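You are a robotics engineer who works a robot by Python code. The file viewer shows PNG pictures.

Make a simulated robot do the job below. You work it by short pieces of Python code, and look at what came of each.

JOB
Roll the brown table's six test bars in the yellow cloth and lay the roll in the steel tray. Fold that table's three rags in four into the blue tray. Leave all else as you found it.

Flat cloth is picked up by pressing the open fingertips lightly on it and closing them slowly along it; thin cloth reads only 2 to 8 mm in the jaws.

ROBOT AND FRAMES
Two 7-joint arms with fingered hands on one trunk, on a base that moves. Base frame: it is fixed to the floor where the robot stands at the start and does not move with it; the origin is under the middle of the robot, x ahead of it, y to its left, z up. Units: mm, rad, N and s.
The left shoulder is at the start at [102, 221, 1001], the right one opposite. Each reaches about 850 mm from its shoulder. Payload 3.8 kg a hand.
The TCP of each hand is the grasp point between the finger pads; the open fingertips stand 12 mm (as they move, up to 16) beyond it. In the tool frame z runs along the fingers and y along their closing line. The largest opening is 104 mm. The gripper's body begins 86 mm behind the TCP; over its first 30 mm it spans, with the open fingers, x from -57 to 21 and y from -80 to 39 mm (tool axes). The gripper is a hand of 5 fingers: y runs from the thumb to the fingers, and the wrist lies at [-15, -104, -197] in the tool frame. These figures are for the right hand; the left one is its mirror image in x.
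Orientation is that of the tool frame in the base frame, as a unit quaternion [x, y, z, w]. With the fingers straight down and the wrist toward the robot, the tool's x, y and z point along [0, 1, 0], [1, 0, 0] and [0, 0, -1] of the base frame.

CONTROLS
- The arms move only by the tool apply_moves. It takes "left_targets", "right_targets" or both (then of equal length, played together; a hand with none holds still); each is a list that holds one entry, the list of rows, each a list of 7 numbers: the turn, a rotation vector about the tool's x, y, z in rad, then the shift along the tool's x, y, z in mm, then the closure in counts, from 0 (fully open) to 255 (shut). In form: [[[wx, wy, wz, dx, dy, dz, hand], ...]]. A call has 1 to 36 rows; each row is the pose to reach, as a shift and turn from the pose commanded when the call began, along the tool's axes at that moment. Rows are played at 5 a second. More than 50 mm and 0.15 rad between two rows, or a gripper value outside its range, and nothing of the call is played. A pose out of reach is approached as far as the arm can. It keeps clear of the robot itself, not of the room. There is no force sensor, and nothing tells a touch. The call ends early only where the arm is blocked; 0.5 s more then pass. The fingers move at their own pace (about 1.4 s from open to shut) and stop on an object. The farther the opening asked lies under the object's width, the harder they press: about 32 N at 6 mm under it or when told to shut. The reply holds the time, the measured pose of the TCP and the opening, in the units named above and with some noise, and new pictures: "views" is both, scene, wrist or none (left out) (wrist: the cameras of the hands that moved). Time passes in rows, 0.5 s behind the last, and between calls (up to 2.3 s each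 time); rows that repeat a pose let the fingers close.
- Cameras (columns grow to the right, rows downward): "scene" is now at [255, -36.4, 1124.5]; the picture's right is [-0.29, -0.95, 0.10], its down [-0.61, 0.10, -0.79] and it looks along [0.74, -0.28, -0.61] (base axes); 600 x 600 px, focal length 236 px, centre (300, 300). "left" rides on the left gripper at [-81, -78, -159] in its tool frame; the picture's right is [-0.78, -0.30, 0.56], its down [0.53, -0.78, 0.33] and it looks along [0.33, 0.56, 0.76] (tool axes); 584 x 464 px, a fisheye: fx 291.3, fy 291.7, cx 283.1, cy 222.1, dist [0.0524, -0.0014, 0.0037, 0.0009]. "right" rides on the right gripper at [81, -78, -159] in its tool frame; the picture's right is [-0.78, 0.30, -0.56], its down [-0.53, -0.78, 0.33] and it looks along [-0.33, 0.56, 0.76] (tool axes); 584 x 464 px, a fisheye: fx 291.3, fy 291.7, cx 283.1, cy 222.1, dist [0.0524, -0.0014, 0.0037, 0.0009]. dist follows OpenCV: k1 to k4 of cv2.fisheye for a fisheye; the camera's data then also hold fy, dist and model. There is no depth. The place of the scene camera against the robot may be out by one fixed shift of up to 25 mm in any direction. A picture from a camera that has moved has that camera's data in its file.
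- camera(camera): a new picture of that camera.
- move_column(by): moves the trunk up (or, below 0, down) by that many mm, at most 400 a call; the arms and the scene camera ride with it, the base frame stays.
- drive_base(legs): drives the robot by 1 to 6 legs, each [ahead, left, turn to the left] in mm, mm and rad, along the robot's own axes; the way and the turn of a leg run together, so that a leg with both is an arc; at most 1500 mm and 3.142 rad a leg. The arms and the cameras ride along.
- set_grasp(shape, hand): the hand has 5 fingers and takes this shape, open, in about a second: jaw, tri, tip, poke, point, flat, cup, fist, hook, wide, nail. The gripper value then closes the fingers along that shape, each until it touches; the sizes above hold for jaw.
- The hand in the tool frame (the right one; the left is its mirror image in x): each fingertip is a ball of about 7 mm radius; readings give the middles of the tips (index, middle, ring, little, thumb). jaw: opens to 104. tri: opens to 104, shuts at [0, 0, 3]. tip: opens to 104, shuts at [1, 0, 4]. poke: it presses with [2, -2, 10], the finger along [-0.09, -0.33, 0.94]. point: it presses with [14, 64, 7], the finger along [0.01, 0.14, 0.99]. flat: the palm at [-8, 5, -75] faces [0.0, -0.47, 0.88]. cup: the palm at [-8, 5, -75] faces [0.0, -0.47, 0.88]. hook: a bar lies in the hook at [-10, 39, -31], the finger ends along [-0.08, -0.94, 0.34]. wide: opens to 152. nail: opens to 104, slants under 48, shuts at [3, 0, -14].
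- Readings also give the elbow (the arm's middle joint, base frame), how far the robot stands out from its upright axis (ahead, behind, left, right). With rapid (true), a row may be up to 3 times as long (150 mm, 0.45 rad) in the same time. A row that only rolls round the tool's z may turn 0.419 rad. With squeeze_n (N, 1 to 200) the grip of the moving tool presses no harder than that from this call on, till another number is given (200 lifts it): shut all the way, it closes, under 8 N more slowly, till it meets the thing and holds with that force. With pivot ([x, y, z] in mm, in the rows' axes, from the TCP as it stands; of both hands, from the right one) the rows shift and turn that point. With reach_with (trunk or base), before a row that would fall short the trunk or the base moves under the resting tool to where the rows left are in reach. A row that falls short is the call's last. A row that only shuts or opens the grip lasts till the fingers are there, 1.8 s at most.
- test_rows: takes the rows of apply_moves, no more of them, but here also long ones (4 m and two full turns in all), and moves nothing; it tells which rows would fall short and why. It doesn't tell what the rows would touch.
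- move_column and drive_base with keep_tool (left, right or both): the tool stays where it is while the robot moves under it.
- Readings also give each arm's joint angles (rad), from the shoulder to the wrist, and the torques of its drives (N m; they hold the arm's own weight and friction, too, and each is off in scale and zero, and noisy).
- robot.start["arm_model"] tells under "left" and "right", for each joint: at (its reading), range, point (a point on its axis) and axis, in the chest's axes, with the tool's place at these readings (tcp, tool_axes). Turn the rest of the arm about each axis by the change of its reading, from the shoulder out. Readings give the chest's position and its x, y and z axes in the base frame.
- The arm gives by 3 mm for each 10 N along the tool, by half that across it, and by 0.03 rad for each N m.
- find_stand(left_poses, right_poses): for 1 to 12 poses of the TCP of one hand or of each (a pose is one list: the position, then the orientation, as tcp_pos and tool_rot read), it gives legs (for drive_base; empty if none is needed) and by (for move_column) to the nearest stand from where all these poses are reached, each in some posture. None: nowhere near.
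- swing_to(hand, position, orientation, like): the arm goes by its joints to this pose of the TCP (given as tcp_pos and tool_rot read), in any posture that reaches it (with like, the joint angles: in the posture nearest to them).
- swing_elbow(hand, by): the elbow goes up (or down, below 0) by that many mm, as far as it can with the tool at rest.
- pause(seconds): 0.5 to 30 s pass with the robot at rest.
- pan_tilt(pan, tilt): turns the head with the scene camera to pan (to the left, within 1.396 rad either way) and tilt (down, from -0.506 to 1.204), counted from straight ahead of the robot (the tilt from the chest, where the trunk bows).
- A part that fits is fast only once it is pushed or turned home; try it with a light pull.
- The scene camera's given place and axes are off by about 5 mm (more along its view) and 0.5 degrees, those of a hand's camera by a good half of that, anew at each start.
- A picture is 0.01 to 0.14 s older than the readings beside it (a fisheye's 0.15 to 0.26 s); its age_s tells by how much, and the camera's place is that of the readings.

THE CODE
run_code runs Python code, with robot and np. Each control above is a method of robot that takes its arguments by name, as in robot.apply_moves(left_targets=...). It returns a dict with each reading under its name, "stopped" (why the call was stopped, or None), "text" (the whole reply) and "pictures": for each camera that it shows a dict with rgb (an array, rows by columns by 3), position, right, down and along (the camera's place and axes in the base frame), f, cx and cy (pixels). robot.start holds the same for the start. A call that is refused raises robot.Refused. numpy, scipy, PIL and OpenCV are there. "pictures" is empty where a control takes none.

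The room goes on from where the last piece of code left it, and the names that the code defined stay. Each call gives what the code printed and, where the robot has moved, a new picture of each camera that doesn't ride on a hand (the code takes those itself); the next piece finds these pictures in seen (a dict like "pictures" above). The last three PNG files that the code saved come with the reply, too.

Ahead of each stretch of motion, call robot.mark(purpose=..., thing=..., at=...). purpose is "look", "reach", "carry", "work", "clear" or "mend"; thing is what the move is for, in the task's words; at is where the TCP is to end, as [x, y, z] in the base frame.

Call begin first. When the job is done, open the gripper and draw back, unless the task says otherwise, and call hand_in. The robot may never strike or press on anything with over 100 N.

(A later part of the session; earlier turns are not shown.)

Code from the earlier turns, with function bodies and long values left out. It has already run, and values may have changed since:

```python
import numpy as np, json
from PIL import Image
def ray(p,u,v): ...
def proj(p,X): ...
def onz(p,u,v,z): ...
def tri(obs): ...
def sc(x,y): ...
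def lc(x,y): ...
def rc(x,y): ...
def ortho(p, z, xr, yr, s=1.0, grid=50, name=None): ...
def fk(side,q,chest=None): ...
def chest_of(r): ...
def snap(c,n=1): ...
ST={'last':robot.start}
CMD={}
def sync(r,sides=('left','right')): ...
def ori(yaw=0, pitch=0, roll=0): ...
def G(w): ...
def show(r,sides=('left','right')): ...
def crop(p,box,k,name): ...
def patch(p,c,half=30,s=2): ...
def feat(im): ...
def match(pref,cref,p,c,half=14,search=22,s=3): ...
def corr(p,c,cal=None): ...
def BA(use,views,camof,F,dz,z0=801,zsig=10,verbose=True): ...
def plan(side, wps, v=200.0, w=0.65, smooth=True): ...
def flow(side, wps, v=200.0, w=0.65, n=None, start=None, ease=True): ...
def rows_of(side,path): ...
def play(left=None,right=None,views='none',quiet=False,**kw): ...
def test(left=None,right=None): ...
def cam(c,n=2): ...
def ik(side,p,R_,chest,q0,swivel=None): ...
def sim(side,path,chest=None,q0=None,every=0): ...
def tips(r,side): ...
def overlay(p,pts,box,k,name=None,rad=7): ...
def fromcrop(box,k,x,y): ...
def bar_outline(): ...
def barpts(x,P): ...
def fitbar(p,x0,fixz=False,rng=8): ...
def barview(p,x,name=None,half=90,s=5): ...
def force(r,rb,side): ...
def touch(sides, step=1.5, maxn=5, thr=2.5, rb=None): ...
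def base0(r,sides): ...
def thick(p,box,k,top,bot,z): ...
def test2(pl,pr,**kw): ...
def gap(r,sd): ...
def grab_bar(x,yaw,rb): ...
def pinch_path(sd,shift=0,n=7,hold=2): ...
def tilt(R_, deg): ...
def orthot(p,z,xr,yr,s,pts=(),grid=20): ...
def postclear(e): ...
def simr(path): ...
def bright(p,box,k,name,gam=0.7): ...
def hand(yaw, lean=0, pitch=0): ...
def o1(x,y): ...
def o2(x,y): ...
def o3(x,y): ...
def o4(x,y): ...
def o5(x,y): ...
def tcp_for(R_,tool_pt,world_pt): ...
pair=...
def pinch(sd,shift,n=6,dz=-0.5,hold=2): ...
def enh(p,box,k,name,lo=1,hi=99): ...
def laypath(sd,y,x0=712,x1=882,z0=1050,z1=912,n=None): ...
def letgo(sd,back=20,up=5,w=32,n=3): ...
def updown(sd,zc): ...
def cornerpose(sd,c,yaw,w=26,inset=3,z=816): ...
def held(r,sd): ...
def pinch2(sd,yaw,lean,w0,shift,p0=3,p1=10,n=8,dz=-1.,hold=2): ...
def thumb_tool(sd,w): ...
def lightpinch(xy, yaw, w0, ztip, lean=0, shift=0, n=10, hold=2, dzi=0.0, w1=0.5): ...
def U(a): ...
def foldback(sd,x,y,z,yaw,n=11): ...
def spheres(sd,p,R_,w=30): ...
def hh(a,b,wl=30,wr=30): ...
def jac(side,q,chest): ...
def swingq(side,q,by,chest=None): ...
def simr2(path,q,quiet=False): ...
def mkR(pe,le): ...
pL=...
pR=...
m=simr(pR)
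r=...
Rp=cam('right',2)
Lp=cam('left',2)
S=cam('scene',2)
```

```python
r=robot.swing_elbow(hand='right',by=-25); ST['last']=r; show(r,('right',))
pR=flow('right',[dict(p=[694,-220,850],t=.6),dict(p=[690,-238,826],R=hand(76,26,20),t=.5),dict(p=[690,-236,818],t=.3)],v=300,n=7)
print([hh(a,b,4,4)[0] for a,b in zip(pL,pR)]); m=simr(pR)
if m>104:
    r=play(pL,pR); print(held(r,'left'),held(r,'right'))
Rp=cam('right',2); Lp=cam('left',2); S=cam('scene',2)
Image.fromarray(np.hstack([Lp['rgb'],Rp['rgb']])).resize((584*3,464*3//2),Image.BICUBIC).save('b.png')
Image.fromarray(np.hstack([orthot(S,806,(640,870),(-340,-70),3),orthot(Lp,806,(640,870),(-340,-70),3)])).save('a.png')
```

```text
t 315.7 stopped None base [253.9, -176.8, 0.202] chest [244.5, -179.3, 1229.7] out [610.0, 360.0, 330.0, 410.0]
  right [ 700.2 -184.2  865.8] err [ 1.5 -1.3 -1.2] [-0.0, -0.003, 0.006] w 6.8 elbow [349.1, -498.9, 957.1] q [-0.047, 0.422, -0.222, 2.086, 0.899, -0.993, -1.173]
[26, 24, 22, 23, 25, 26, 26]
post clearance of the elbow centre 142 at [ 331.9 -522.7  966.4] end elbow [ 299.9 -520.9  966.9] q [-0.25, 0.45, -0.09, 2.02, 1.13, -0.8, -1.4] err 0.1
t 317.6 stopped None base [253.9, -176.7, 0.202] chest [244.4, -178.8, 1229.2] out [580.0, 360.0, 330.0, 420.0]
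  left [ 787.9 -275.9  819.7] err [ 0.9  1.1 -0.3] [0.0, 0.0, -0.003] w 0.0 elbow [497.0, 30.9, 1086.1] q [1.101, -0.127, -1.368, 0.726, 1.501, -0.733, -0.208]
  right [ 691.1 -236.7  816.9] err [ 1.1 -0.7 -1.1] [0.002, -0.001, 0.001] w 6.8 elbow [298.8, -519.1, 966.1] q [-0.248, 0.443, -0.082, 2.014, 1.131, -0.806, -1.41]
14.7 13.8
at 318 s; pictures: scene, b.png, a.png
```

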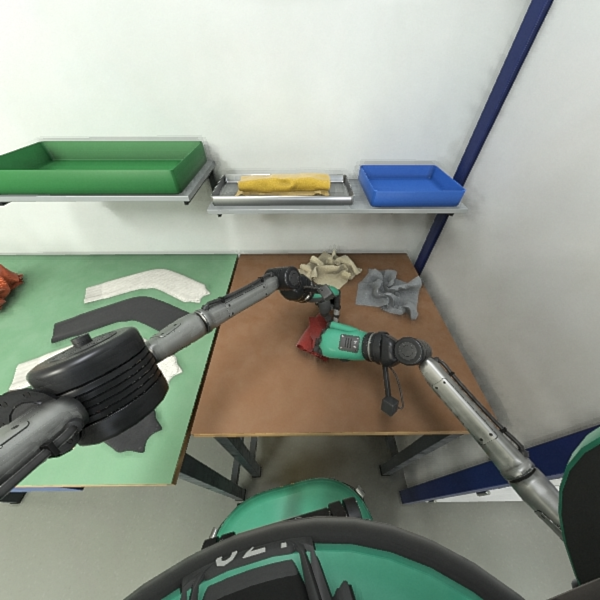

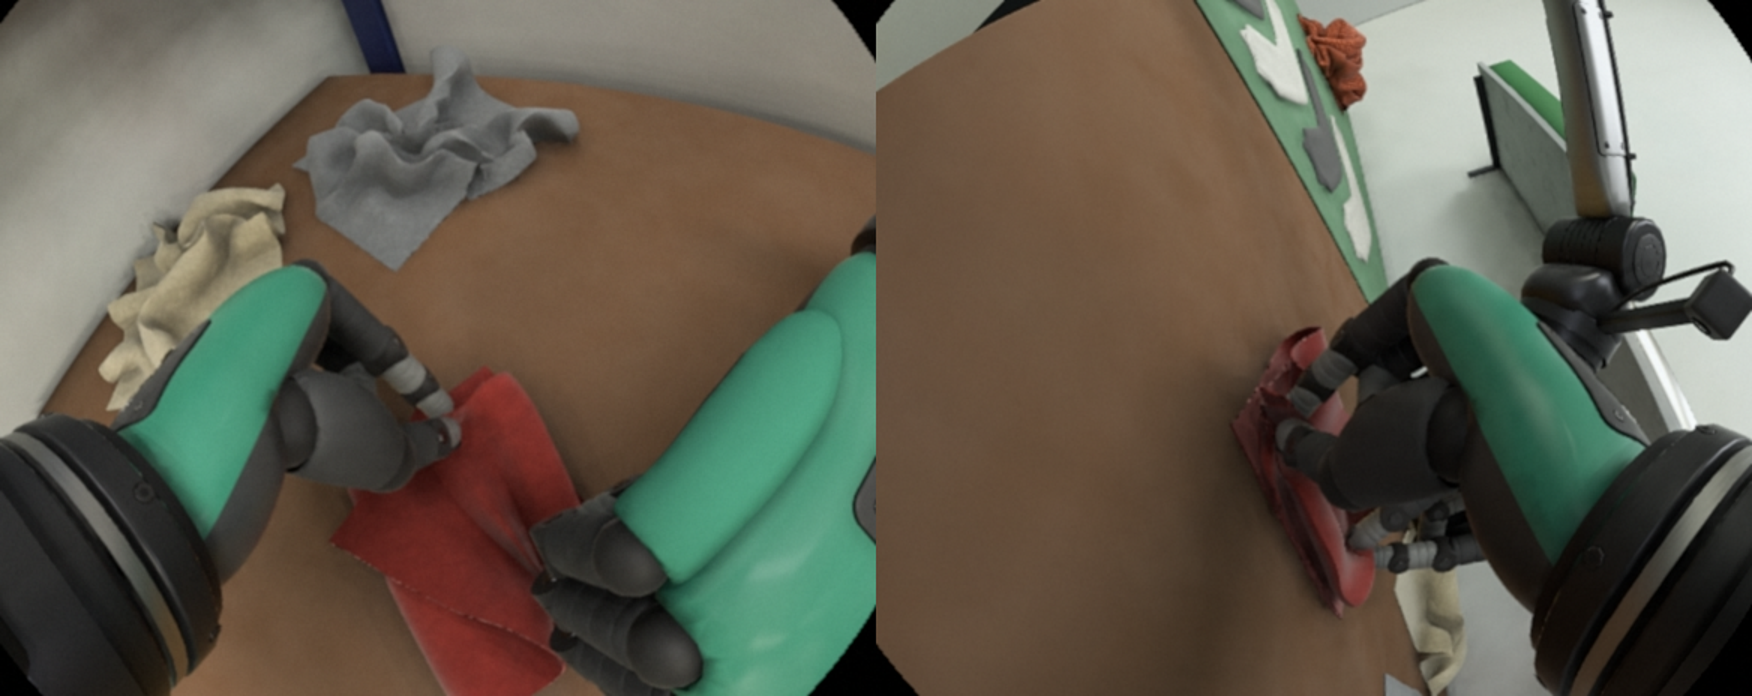

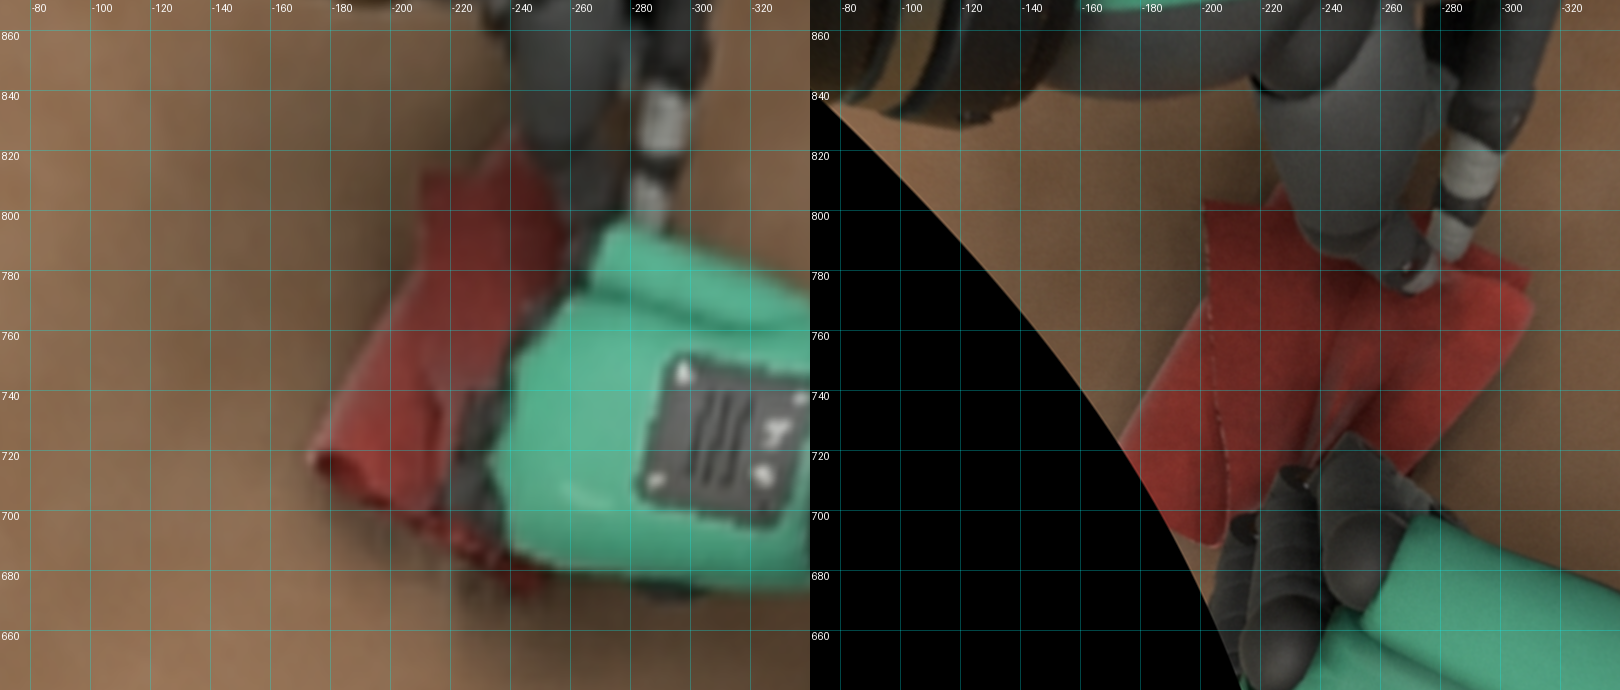

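```python
pR=plan('right',[dict(p=CMD['right'][0]+[-3,-6,8],g=G(36),n=3)])
pR+=flow('right',[dict(p=[665,-275,865],R=hand(62,18,14)),dict(p=[690,-330,960],R=hand(25,-15,10)),dict(p=[755,-290,1105],R=hand(0,-45,8),g=G(56))],start=pR[-1],v=200,w=0.7)
pL=[CMD['left']]*4+flow('left',[dict(p=[785,-245,895],R=hand(-36,26,1)),dict(p=[772,-170,1005],R=hand(-18,48,2)),dict(p=[760,-120,1100],R=hand(-2,68,4))],n=len(pR)-4)
print(len(pL),len(pR),[hh(a,b,4,40)[0] for a,b in zip(pL,pR)]); simr(pR); sim('left',pL); test2(pL,pR)
```

```text
17 17 [28, 30, 30, 24, 47, 61, 65, 73, 84, 97, 114, 130, 143, 151, 155, 153, 149]
post clearance of the elbow centre 165 at [ 295.5 -524.   968.8] end elbow [ 433.  -415.4  954.4] q [0.31, 0.14, 0.31, 2.33, 0.67, -1.66, 0.63] err 0.0
left end elbow [ 392.5  267.1 1109.9] wrist [ 648.5   65.3 1157.1] q [1.03, 0.78, -1.05, 1.87, 1.4, -0.48, 1.09] worst 0.1 min-y elbow [ 496.2   30.5 1086. ]
17 every row is in reach
at 318 s; pictures: scene
```

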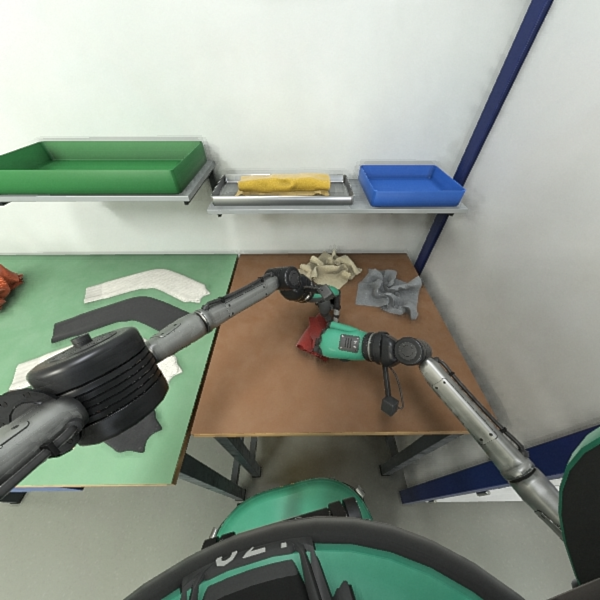

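```python
robot.mark(purpose='mend',thing='red rag',at=[760,-120,1100])
r=play(pL,pR); print(held(r,'left'))
Rp=cam('right',2); Lp=cam('left',2); S=cam('scene',2)
Image.fromarray(np.hstack([Lp['rgb'],Rp['rgb']])).resize((584*3,464*3//2),Image.BICUBIC).save('b.png')
crop(S,(190,180,390,380),6,'a.png')
```

```text
t 321.6 stopped None base [253.9, -176.8, 0.202] chest [244.6, -179.0, 1229.6] out [560.0, 360.0, 490.0, 370.0]
  left [ 761.  -119.5 1099.6] err [ 1.   0.5 -0.4] [0.0, -0.003, 0.0] w 0.0 elbow [394.2, 271.0, 1121.0] q [1.08, 0.796, -1.119, 1.871, 1.426, -0.435, 1.098]
  right [ 755.5 -290.6 1103.9] err [ 0.5 -0.6 -1.1] [0.002, -0.003, -0.001] w 54.5 elbow [428.0, -450.0, 958.9] q [0.276, 0.253, 0.283, 2.334, 0.731, -1.587, 0.717]
14.2
at 323 s; pictures: scene, b.png, a.png
```

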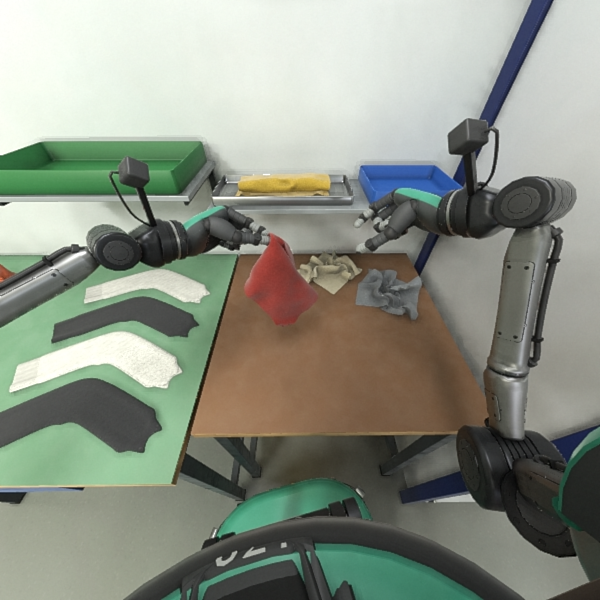

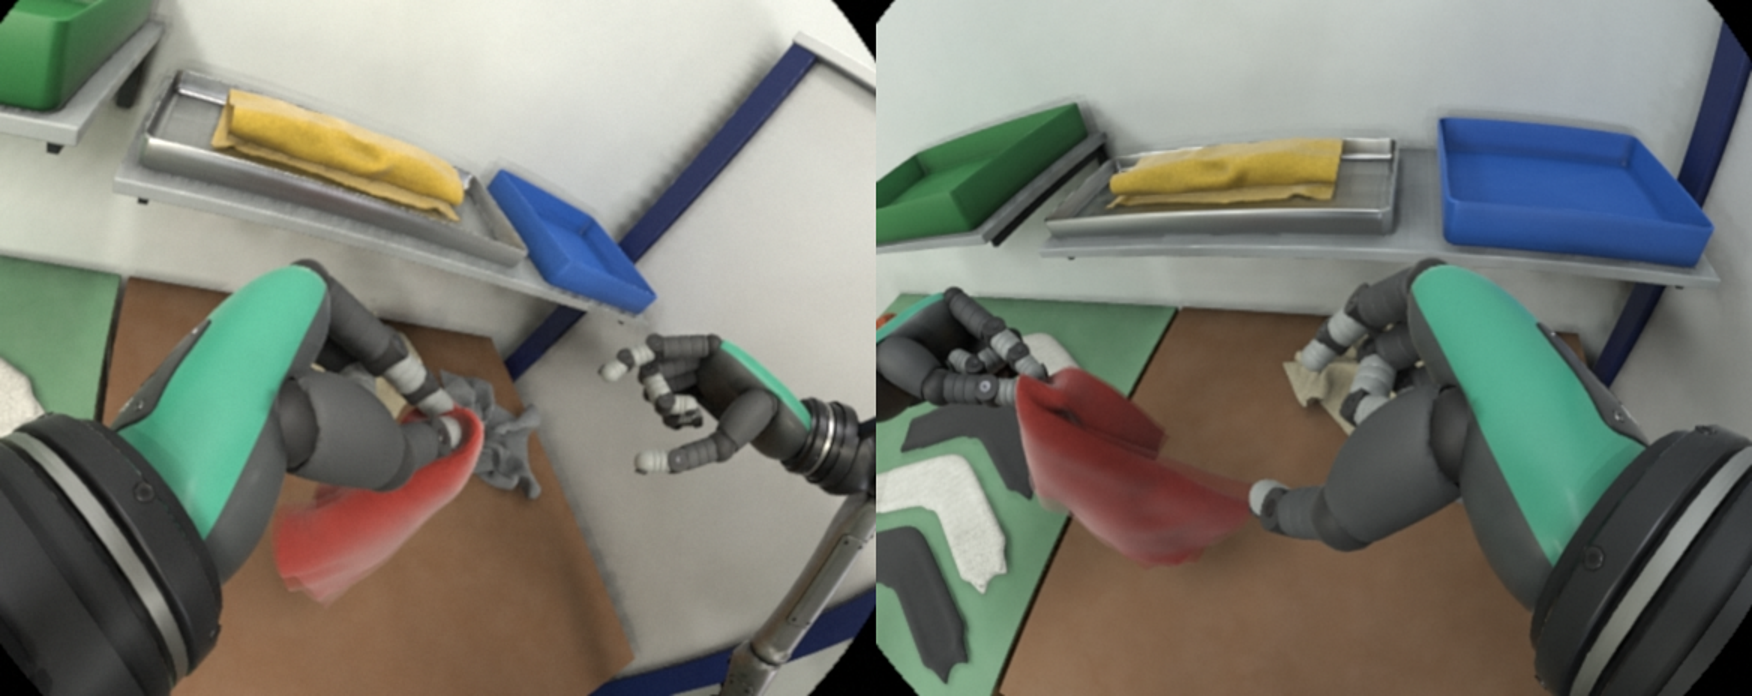

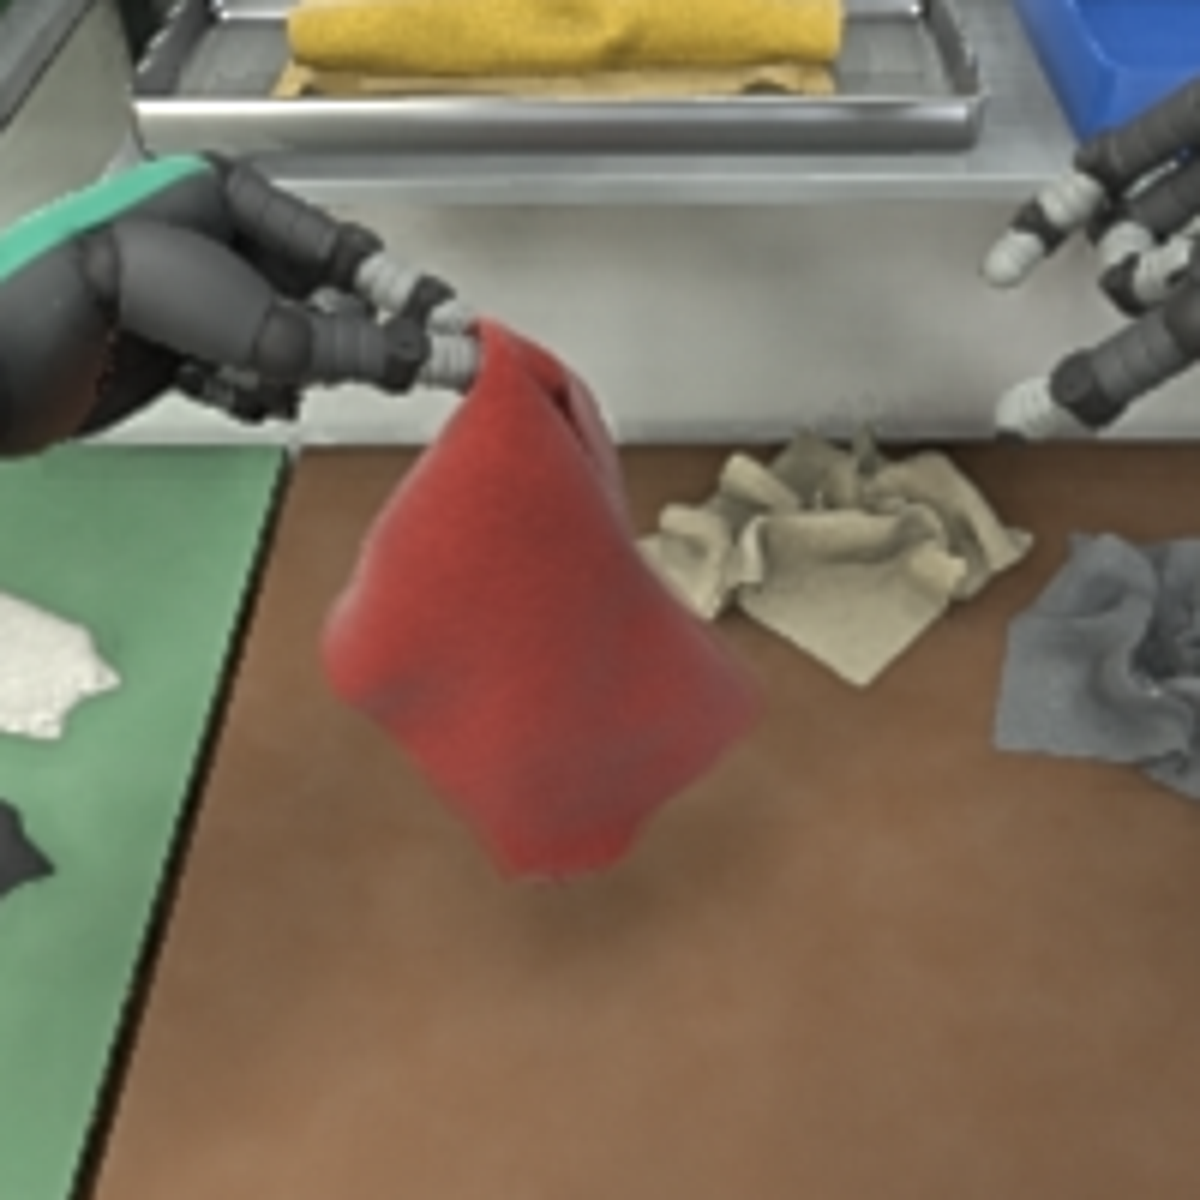

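```python
Rp=cam('right',1); Lp=cam('left',1); S=cam('scene',2)
pair(Lp,Rp,'b.png',(150,220,370,440),(60,200,280,420),4)
crop(S,(220,210,350,340),9,'a.png')
```

```text
at 323 s; pictures: b.png, a.png
```

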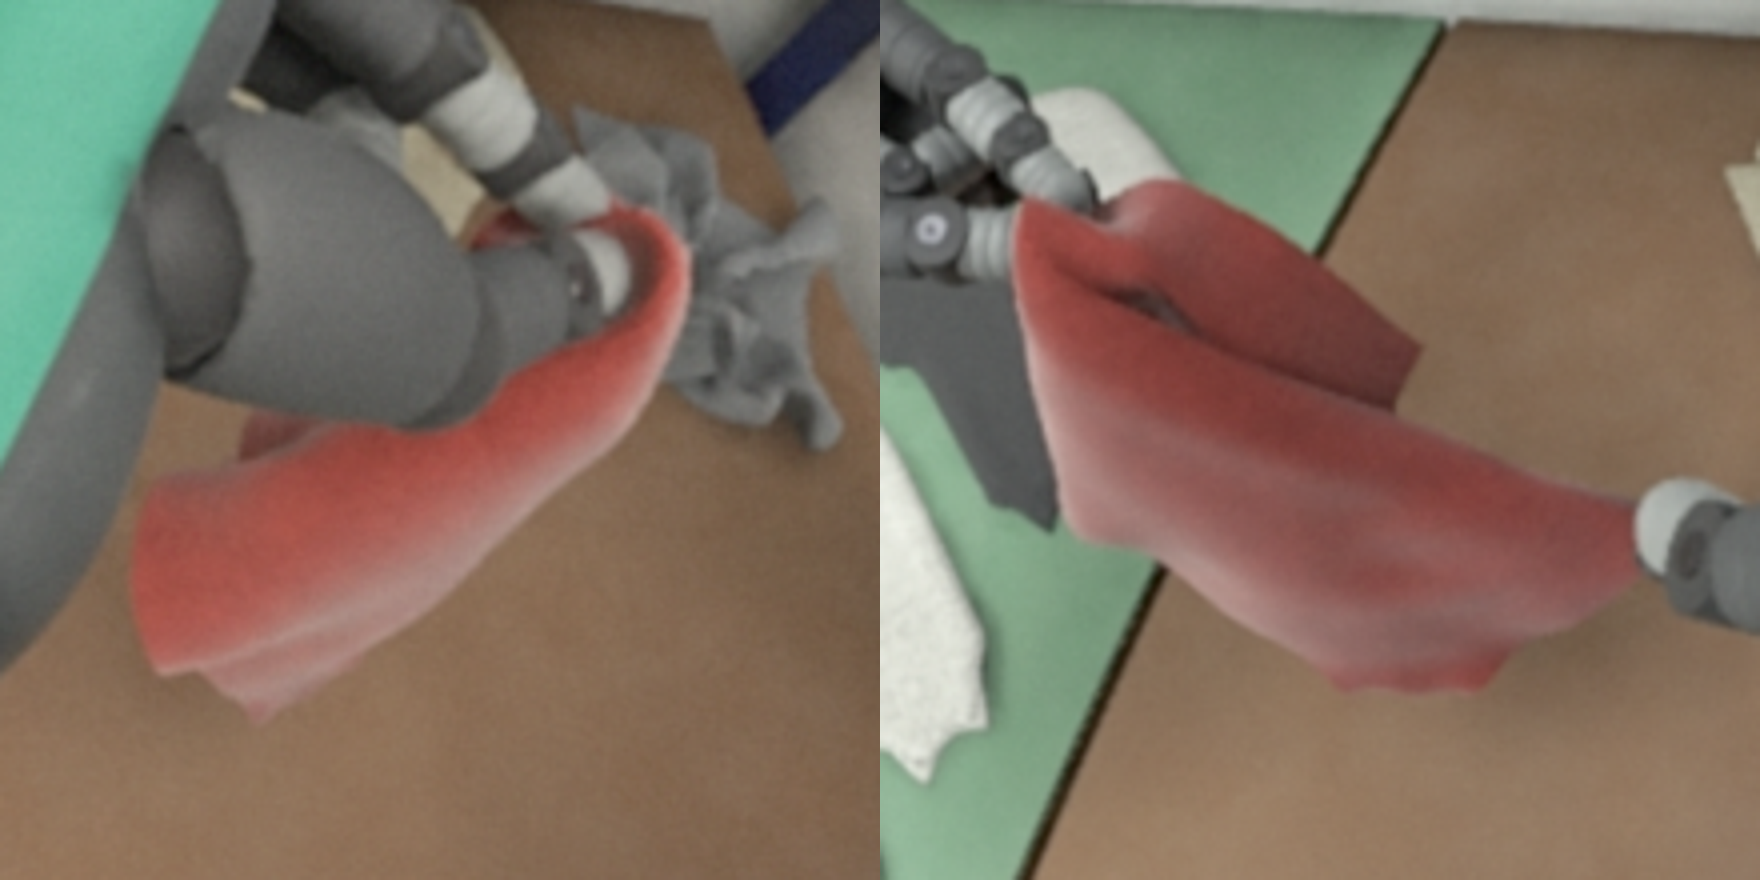

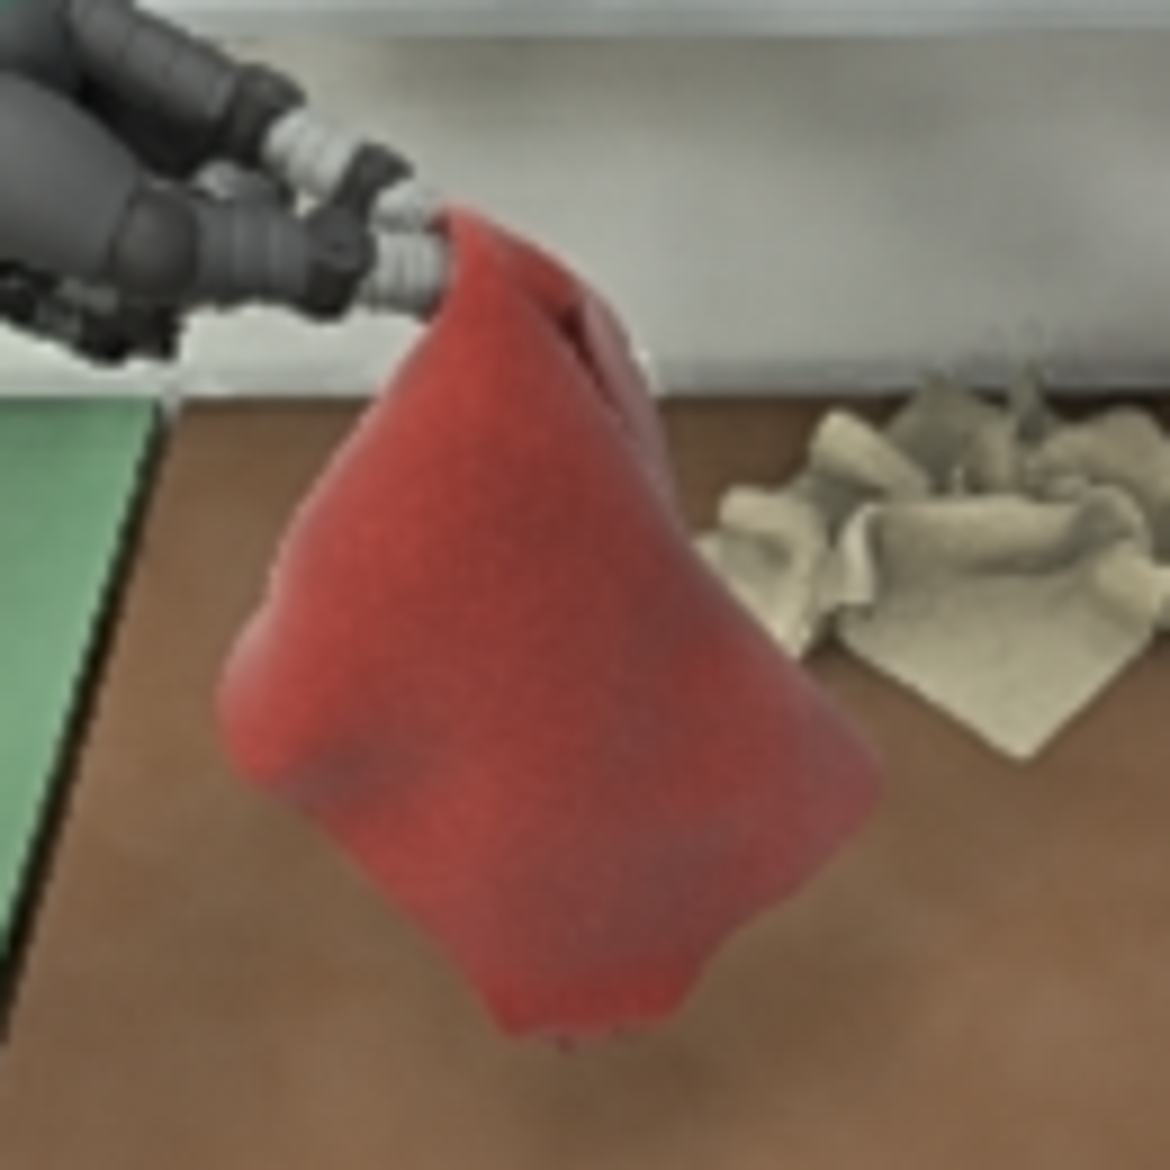

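```python
fs=lambda x,y:(S,220+x/9,210+y/9); fl=lambda x,y:(Lp,150+x/4,220+y/4); fr=lambda x,y:(Rp,60+(x-880)/4,200+y/4)
print('left corner',tri([fs(255,785),fr(1080,538),fl(160,670)]))
print('bottom l',tri([fs(505,1035),fr(1340,690),fl(262,722)]))
print('bottom r',tri([fs(680,1010),fr(1485,690)]))
print('right',tri([fs(882,775),fr(1680,540)]))
for z in(900,950,1000,1020): print(z,'far flap',onz(*fr(1420,348),z),proj(S,onz(*fr(1420,348),z))*9-[220*9,210*9], (proj(Lp,onz(*fr(1420,348),z))-[150,220])*4)
```

```text
left corner (array([714.1, -78.2, 989.8]), [0.8, 1.5, 1.5])
bottom l (array([ 710.5, -129.9,  902.4]), [0.8, 1.6, 2.0])
bottom r (array([ 725.4, -174.1,  891.3]), [1.1, 1.1])
right (array([ 783.9, -230.9,  917.3]), [2.9, 2.9])
900 far flap [ 844.  -105.2  900. ] [449.5 680.8] [105.7 315. ]
950 far flap [ 818.6 -136.8  950. ] [542.9 609.1] [263.6 316.3]
1000 far flap [ 793.2 -168.4 1000. ] [655.3 522.9] [459.8 313.5]
1020 far flap [ 783.1 -181.  1020. ] [707.  483.3] [549.9 310.6]
at 323 s; pictures: none, as the robot has not moved
```

```python
pL=flow('left',[dict(p=[770,-125,1095],R=hand(-45,8,0)),dict(p=[765,-130,1095],R=hand(-90,-58,0))],w=0.7)
pR=flow('right',[dict(p=[825,-250,1110],R=hand(85,8,0),g=G(56))],n=len(pL))
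print(len(pL),len(pR),[hh(a,b,4,56)[0] for a,b in zip(pL,pR)]); simr(pR); sim('left',pL); ok=test2(pL,pR)
print('at grip',hh(pL[-1],(np.array([818,-130,1050.]),hand(88,0,0)),4,56),hh(pL[-1],(np.array([818,-130,1050.]),hand(88,-15,0)),4,56),hh(pL[-1],(np.array([818,-130,1050.]),hand(88,10,15)),4,56))
```

```text
20 20 [148, 143, 137, 132, 124, 116, 108, 96, 84, 74, 68, 64, 61, 61, 55, 51, 51, 53, 58, 63]
post clearance of the elbow centre 136 at [ 519.1 -486.1 1027.9] end elbow [ 577.9 -466.7 1096.1] q [1.01, 0.48, -0.29, 1.56, 1.19, -1.8, -0.76] err 0.0
left end elbow [ 439.2  257.9 1193.6] wrist [ 605.7  -25.6 1212.2] q [1.48, 0.71, -1.46, 2.05, 0.83, -0.64, -0.49] worst 0.1 min-y elbow [ 489.9  197.6 1211.6]
20 every row is in reach
at grip (26, 27, 64, 1082, 1039) (51, 0, 32, 1082, 1039) (25, 24, 49, 1082, 1031)
at 323 s; pictures: scene
```

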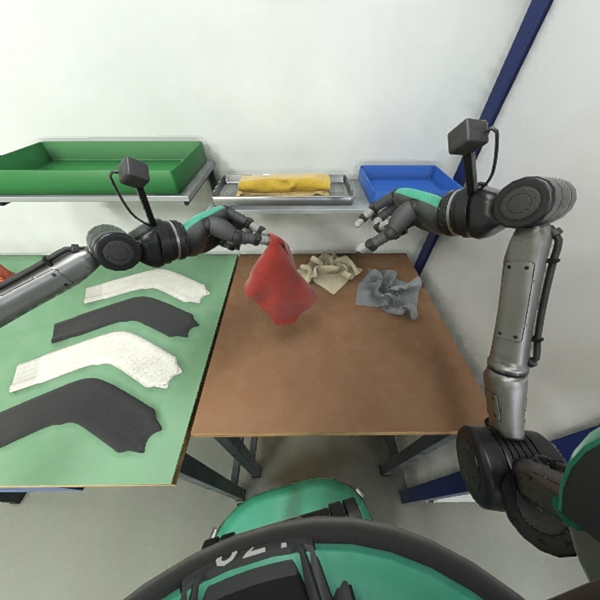

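```python
pL=flow('left',[dict(p=[770,-125,1095],R=hand(-45,8,0)),dict(p=[765,-130,1072],R=hand(-90,-58,0))],w=0.7)
pR=flow('right',[dict(p=[825,-250,1085],R=hand(85,8,0),g=G(56))],n=len(pL)); simr(pR)
robot.mark(purpose='mend',thing='red rag',at=[765,-130,1072])
r=play(pL,pR); print(held(r,'left'))
Rp=cam('right',1); Lp=cam('left',1); S=cam('scene',2)
Image.fromarray(np.hstack([Lp['rgb'],Rp['rgb']])).resize((584*3,464*3//2),Image.BICUBIC).save('b.png')
crop(S,(190,180,390,380),6,'a.png')
```

```text
post clearance of the elbow centre 135 at [ 511.7 -487.  1021.4] end elbow [ 569.2 -470.1 1082.7] q [0.95, 0.49, -0.29, 1.57, 1.18, -1.76, -0.79] err 0.0
t 327.6 stopped None base [253.9, -176.7, 0.202] chest [244.5, -178.6, 1229.6] out [600.0, 360.0, 450.0, 430.0]
  left [ 765.7 -129.9 1071.6] err [ 0.7  0.1 -0.4] [-0.0, 0.003, -0.0] w 0.0 elbow [438.0, 257.1, 1181.0] q [1.429, 0.709, -1.471, 2.042, 0.756, -0.609, -0.473]
  right [ 825.7 -250.4 1083.9] err [ 0.7 -0.4 -1.1] [0.002, -0.003, -0.001] w 54.5 elbow [569.0, -471.9, 1083.1] q [0.949, 0.492, -0.293, 1.573, 1.18, -1.754, -0.787]
13.4
at 329 s; pictures: scene, b.png, a.png
```

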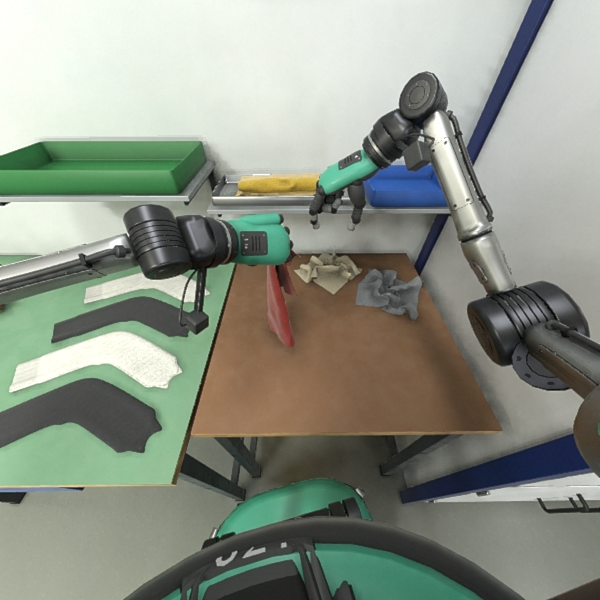

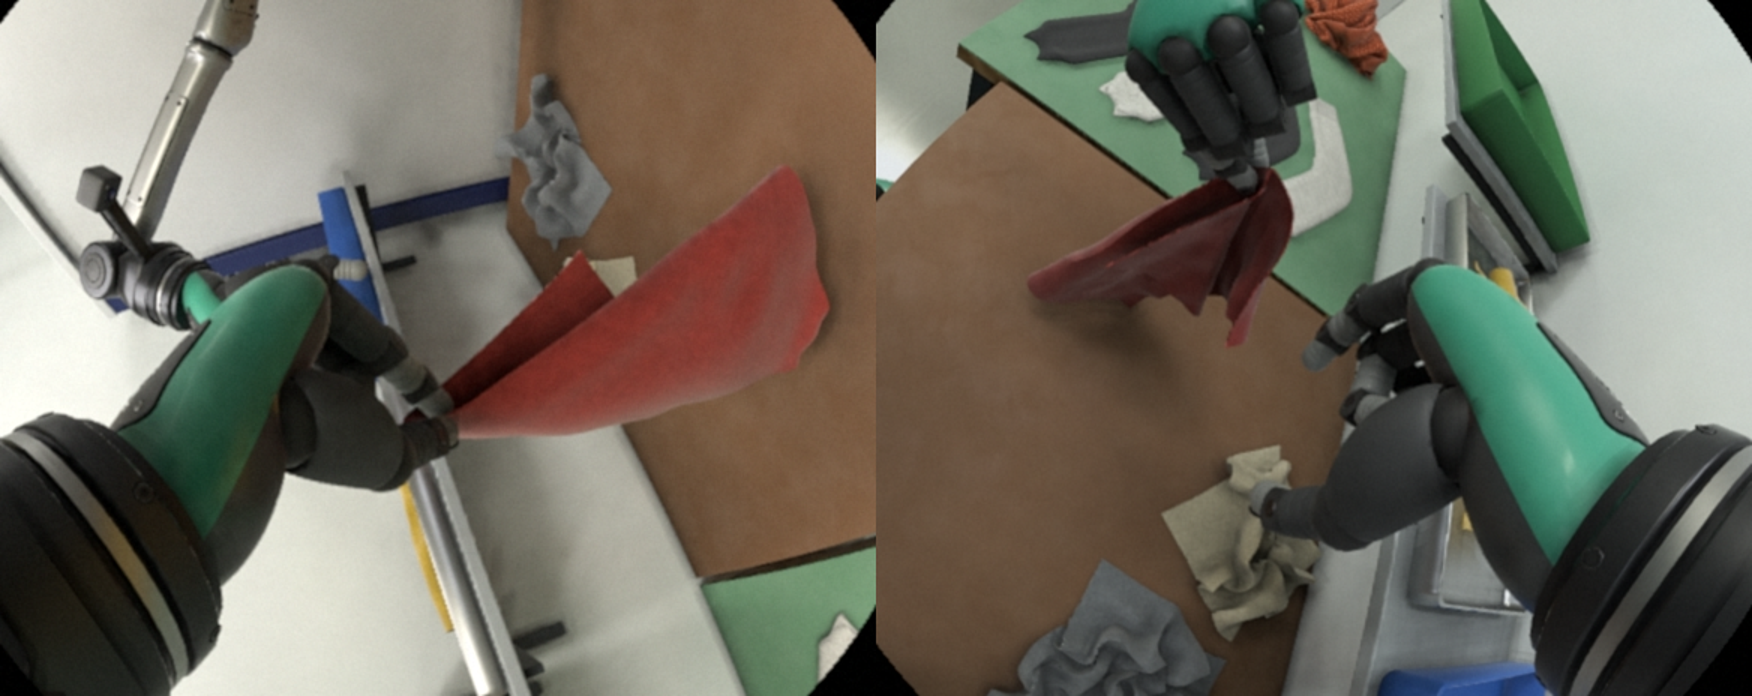

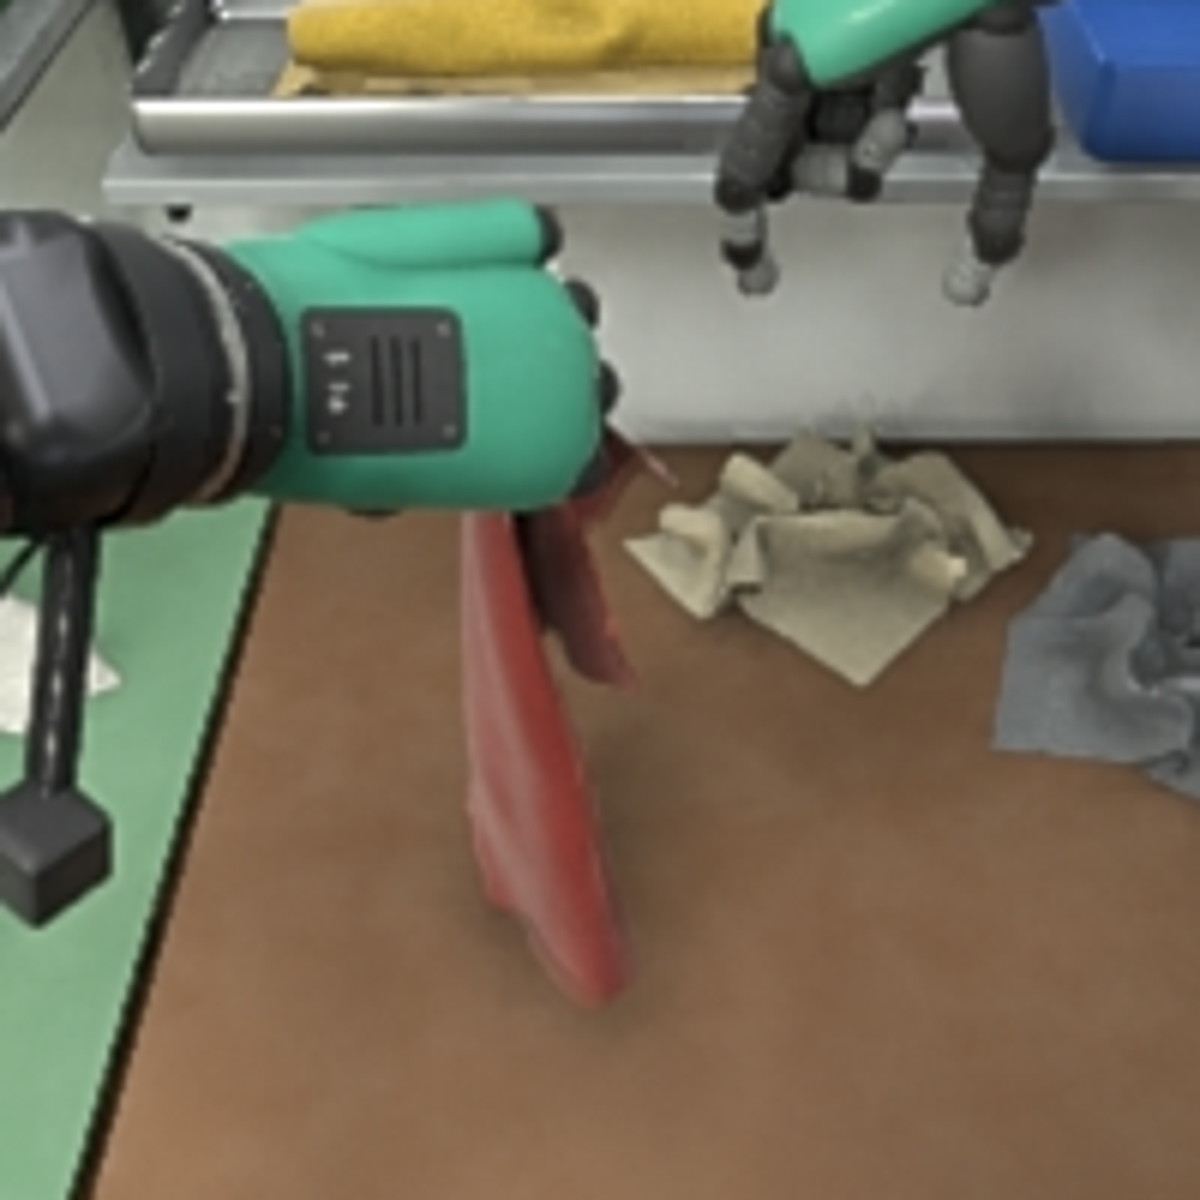

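```python
Rp=cam('right',3); Lp=cam('left',3); S=cam('scene',3)
enh(Rp,(90,90,300,250),6,'a.png',0.5,97)
pair(Lp,Lp,'b.png',(260,90,570,320),(0,0,1,230),4)
print('D',tri([(S,190+632/6,180+687/6),(Lp,582/1.5,251/1.5),(Rp,(1199-876)/1.5,316/1.5)]))
print('A',tri([(S,190+680/6,180+487/6),(Rp,(1232-876)/1.5,346/1.5)]))
print('M2',tri([(S,190+600/6,180+1003/6),(Lp,790/1.5,166/1.5),(Rp,(1030-876)/1.5,285/1.5)]))
print('B',tri([(S,190+490/6,180+905/6),(Lp,828/1.5,312/1.5)]))
```

```text
D (array([ 778.8, -178.1,  957.7]), [19.3, 20.3, 32.6])
A (array([ 823.9, -190.6,  998.2]), [2.8, 2.8])
M2 (array([ 692.4, -160.8,  843.8]), [3.9, 5.3, 2.1])
B (array([ 786.9, -104. ,  778.5]), [2.3, 2.3])
at 332 s; pictures: a.png, b.png
```

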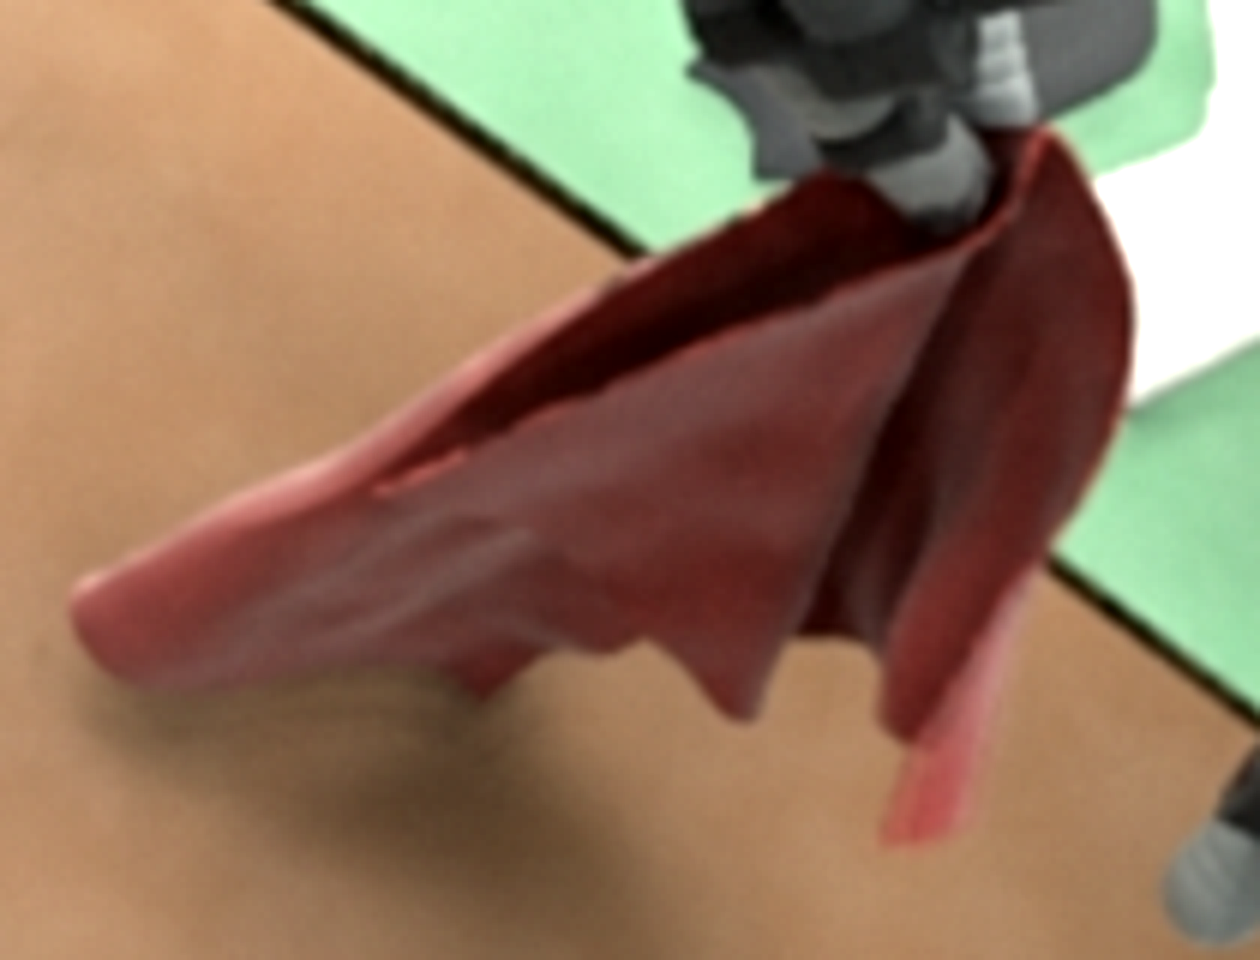

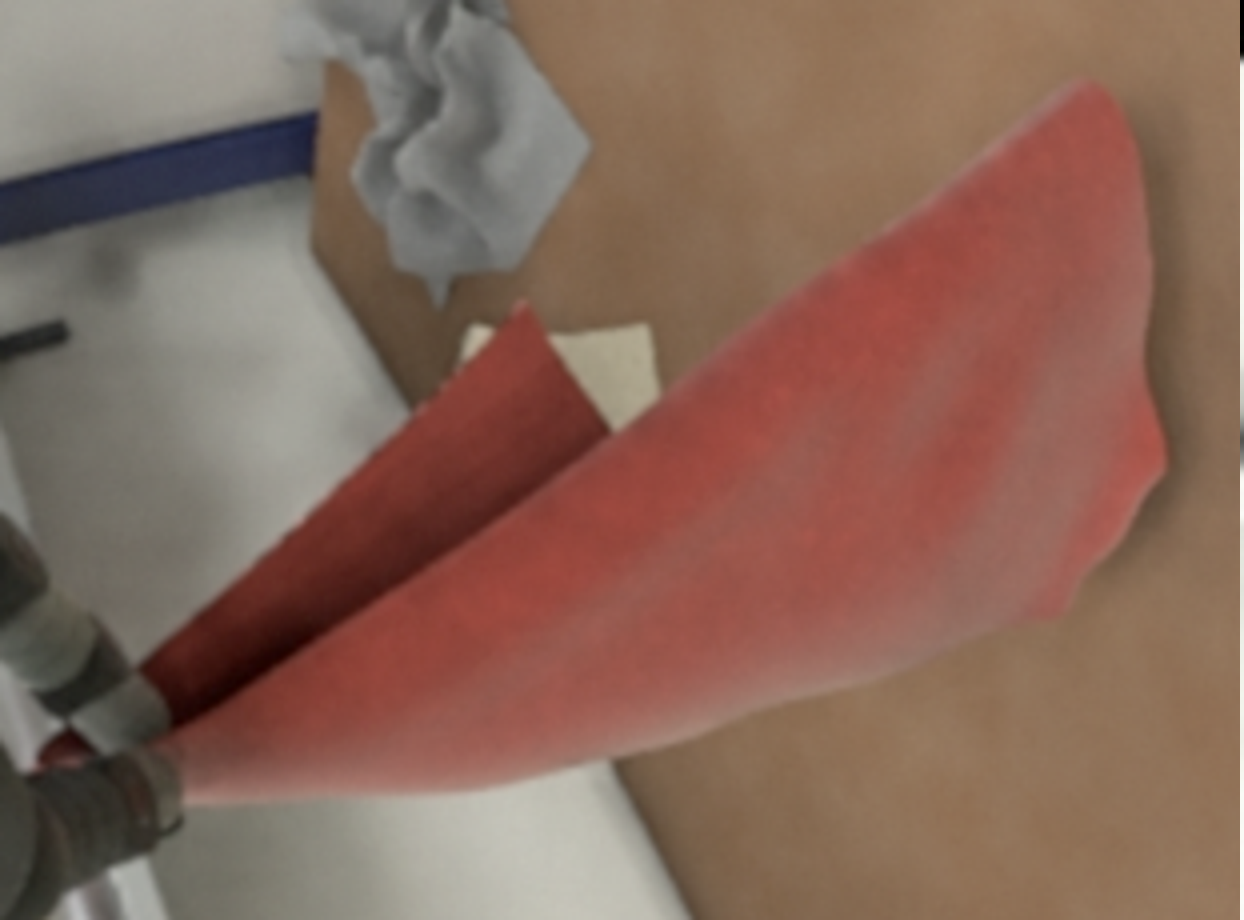

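```python
pL=flow('left',[dict(p=[775,-205,1095],t=0.7),dict(p=[778,-190,1045],t=0.5),dict(p=[785,-115,950],R=hand(-88,-48,0),t=0.9),dict(p=[790,-22,848],R=hand(-85,-35,-10),t=1.0)],v=200,n=16)
pR=flow('right',[dict(p=[815,-335,1080],R=hand(65,0,0),t=0.6),dict(p=[780,-385,1000],R=hand(25,-32,0)),dict(p=[745,-385,915],R=hand(0,-58,0),g=G(50))],n=16)
print(len(pL),len(pR),[hh(a,b,4,56)[0] for a,b in zip(pL,pR)],hh(pL[-1],pR[-1])); simr(pR); sim('right',pR,every=3); sim('left',pL)
for by in(-40,-80):
    q,e=swingq('right',ST['last']['right_joint angles'],by); print(by,e); simr2(pR,q)
```

```text
16 16 [63, 65, 70, 78, 93, 111, 128, 146, 168, 189, 207, 224, 241, 259, 277, 293] (286, 5, 0, 834, 897)
post clearance of the elbow centre 86 at [ 486.6 -535.8 1030.5] end elbow [ 333.7 -459.3  942.7] q [-0.05, 0.19, 0.57, 1.85, 1.25, -1.32, 0.09] err 0.0
0 [ 822.3 -281.8 1084.4] elbow [ 559.7 -489.1 1079.7] [0.9, 0.55, -0.23, 1.61, 1.19, -1.77, -0.71] 0.0
3 [ 812.3 -343.1 1077.3] elbow [ 534.  -521.7 1068. ] [0.78, 0.64, -0.08, 1.67, 1.2, -1.77, -0.48] 0.0
6 [ 799.3 -370.7 1049.9] elbow [ 500.2 -534.4 1041.2] [0.58, 0.65, 0.1, 1.7, 1.23, -1.72, -0.26] 0.0
9 [ 784.  -384.4 1009.8] elbow [ 457.4 -533.3 1008.4] [0.37, 0.59, 0.27, 1.75, 1.21, -1.64, -0.04] 0.0
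12 [ 766.2 -385.   966.9] elbow [ 398.  -507.9  969.1] [0.14, 0.43, 0.44, 1.83, 1.22, -1.5, 0.08] 0.0
15 [ 745. -385.  915.] elbow [ 333.7 -459.3  942.7] [-0.05, 0.19, 0.57, 1.85, 1.25, -1.32, 0.09] 0.0
right end elbow [ 333.7 -459.3  942.7] wrist [ 640.5 -560.2 1006.9] q [-0.05, 0.19, 0.57, 1.85, 1.25, -1.32, 0.09] worst 0.0 min-y elbow [ 486.6 -535.8 1030.5]
left end elbow [ 444.4  240.5 1148.1] wrist [ 674.9   36.8 1030.6] q [1.34, 0.63, -1.75, 1.58, 1.06, -0.5, -0.64] worst 0.0 min-y elbow [ 484.7  200.5 1181.8]
-40 [ 564.8 -373.6 1055.4]
clear 173 at [ 532.  -448.6 1026.1] end elbow [ 390.5 -356.   942.3] q [0.23, -0.14, 0.85, 1.85, 0.92, -1.67, -0.09] worst 0.1
-80 [ 564.8 -373.6 1055.4]
clear 173 at [ 532.  -448.6 1026.1] end elbow [ 390.5 -356.   942.3] q [0.23, -0.14, 0.85, 1.85, 0.92, -1.67, -0.09] worst 0.1
at 332 s; pictures: none, as the robot has not moved
```

```python
for tgt,Rr in(([790,-330,1110],hand(20,-25,0)),([800,-320,1110],hand(5,-35,0)),([830,-330,1080],hand(5,-35,0))):
    pR=flow('right',[dict(p=[825,-315,1095],R=hand(62,0,0),t=0.7),dict(p=tgt,R=Rr,g=G(50))],n=16)
    print(min(hh(a,b,4,56)[0] for a,b in zip(pL,pR)),'at loop pinch',hh((np.array([690,-240,810.]),hand(-15,15,0)),pR[-1])[0],'lifted',hh((np.array([740,-205,925.]),hand(-15,20,0)),pR[-1])[0]); simr(pR)
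    p2=flow('right',[dict(p=[750,-300,940],R=hand(0,-55,0)),dict(p=[740,-190,860],R=hand(0,-65,0))],start=pR[-1]); simr(pR+p2)
```

```text
51 at loop pinch 183 lifted 138
post clearance of the elbow centre 109 at [ 517.5 -513.4 1042.6] end elbow [ 512.4 -513.1 1037.4] q [0.63, 0.57, 0.12, 1.91, 1.04, -1.78, 0.34] err 0.0
post clearance of the elbow centre 109 at [ 517.5 -513.4 1042.6] end elbow [ 306.3 -370.   935. ] q [-0.09, -0.09, 0.2, 1.82, 1.04, -0.98, 0.07] err 0.0
56 at loop pinch 183 lifted 129
post clearance of the elbow centre 115 at [ 531.  -506.8 1053. ] end elbow [ 495.8 -498.6 1014.3] q [0.54, 0.49, 0.18, 2.0, 0.93, -1.69, 0.59] err 0.0
post clearance of the elbow centre 115 at [ 531.  -506.8 1053. ] end elbow [ 306.3 -374.2  934.7] q [-0.1, -0.08, 0.19, 1.82, 1.04, -0.96, 0.08] err 0.0
56 at loop pinch 192 lifted 140
post clearance of the elbow centre 114 at [ 528.9 -508.5 1051.7] end elbow [ 494.5 -497.3 1012.6] q [0.54, 0.49, 0.17, 1.87, 0.91, -1.6, 0.5] err 0.0
post clearance of the elbow centre 114 at [ 528.9 -508.5 1051.7] end elbow [ 306.3 -376.4  934.6] q [-0.1, -0.07, 0.19, 1.82, 1.05, -0.96, 0.08] err 0.0
at 332 s; pictures: none, as the robot has not moved
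```

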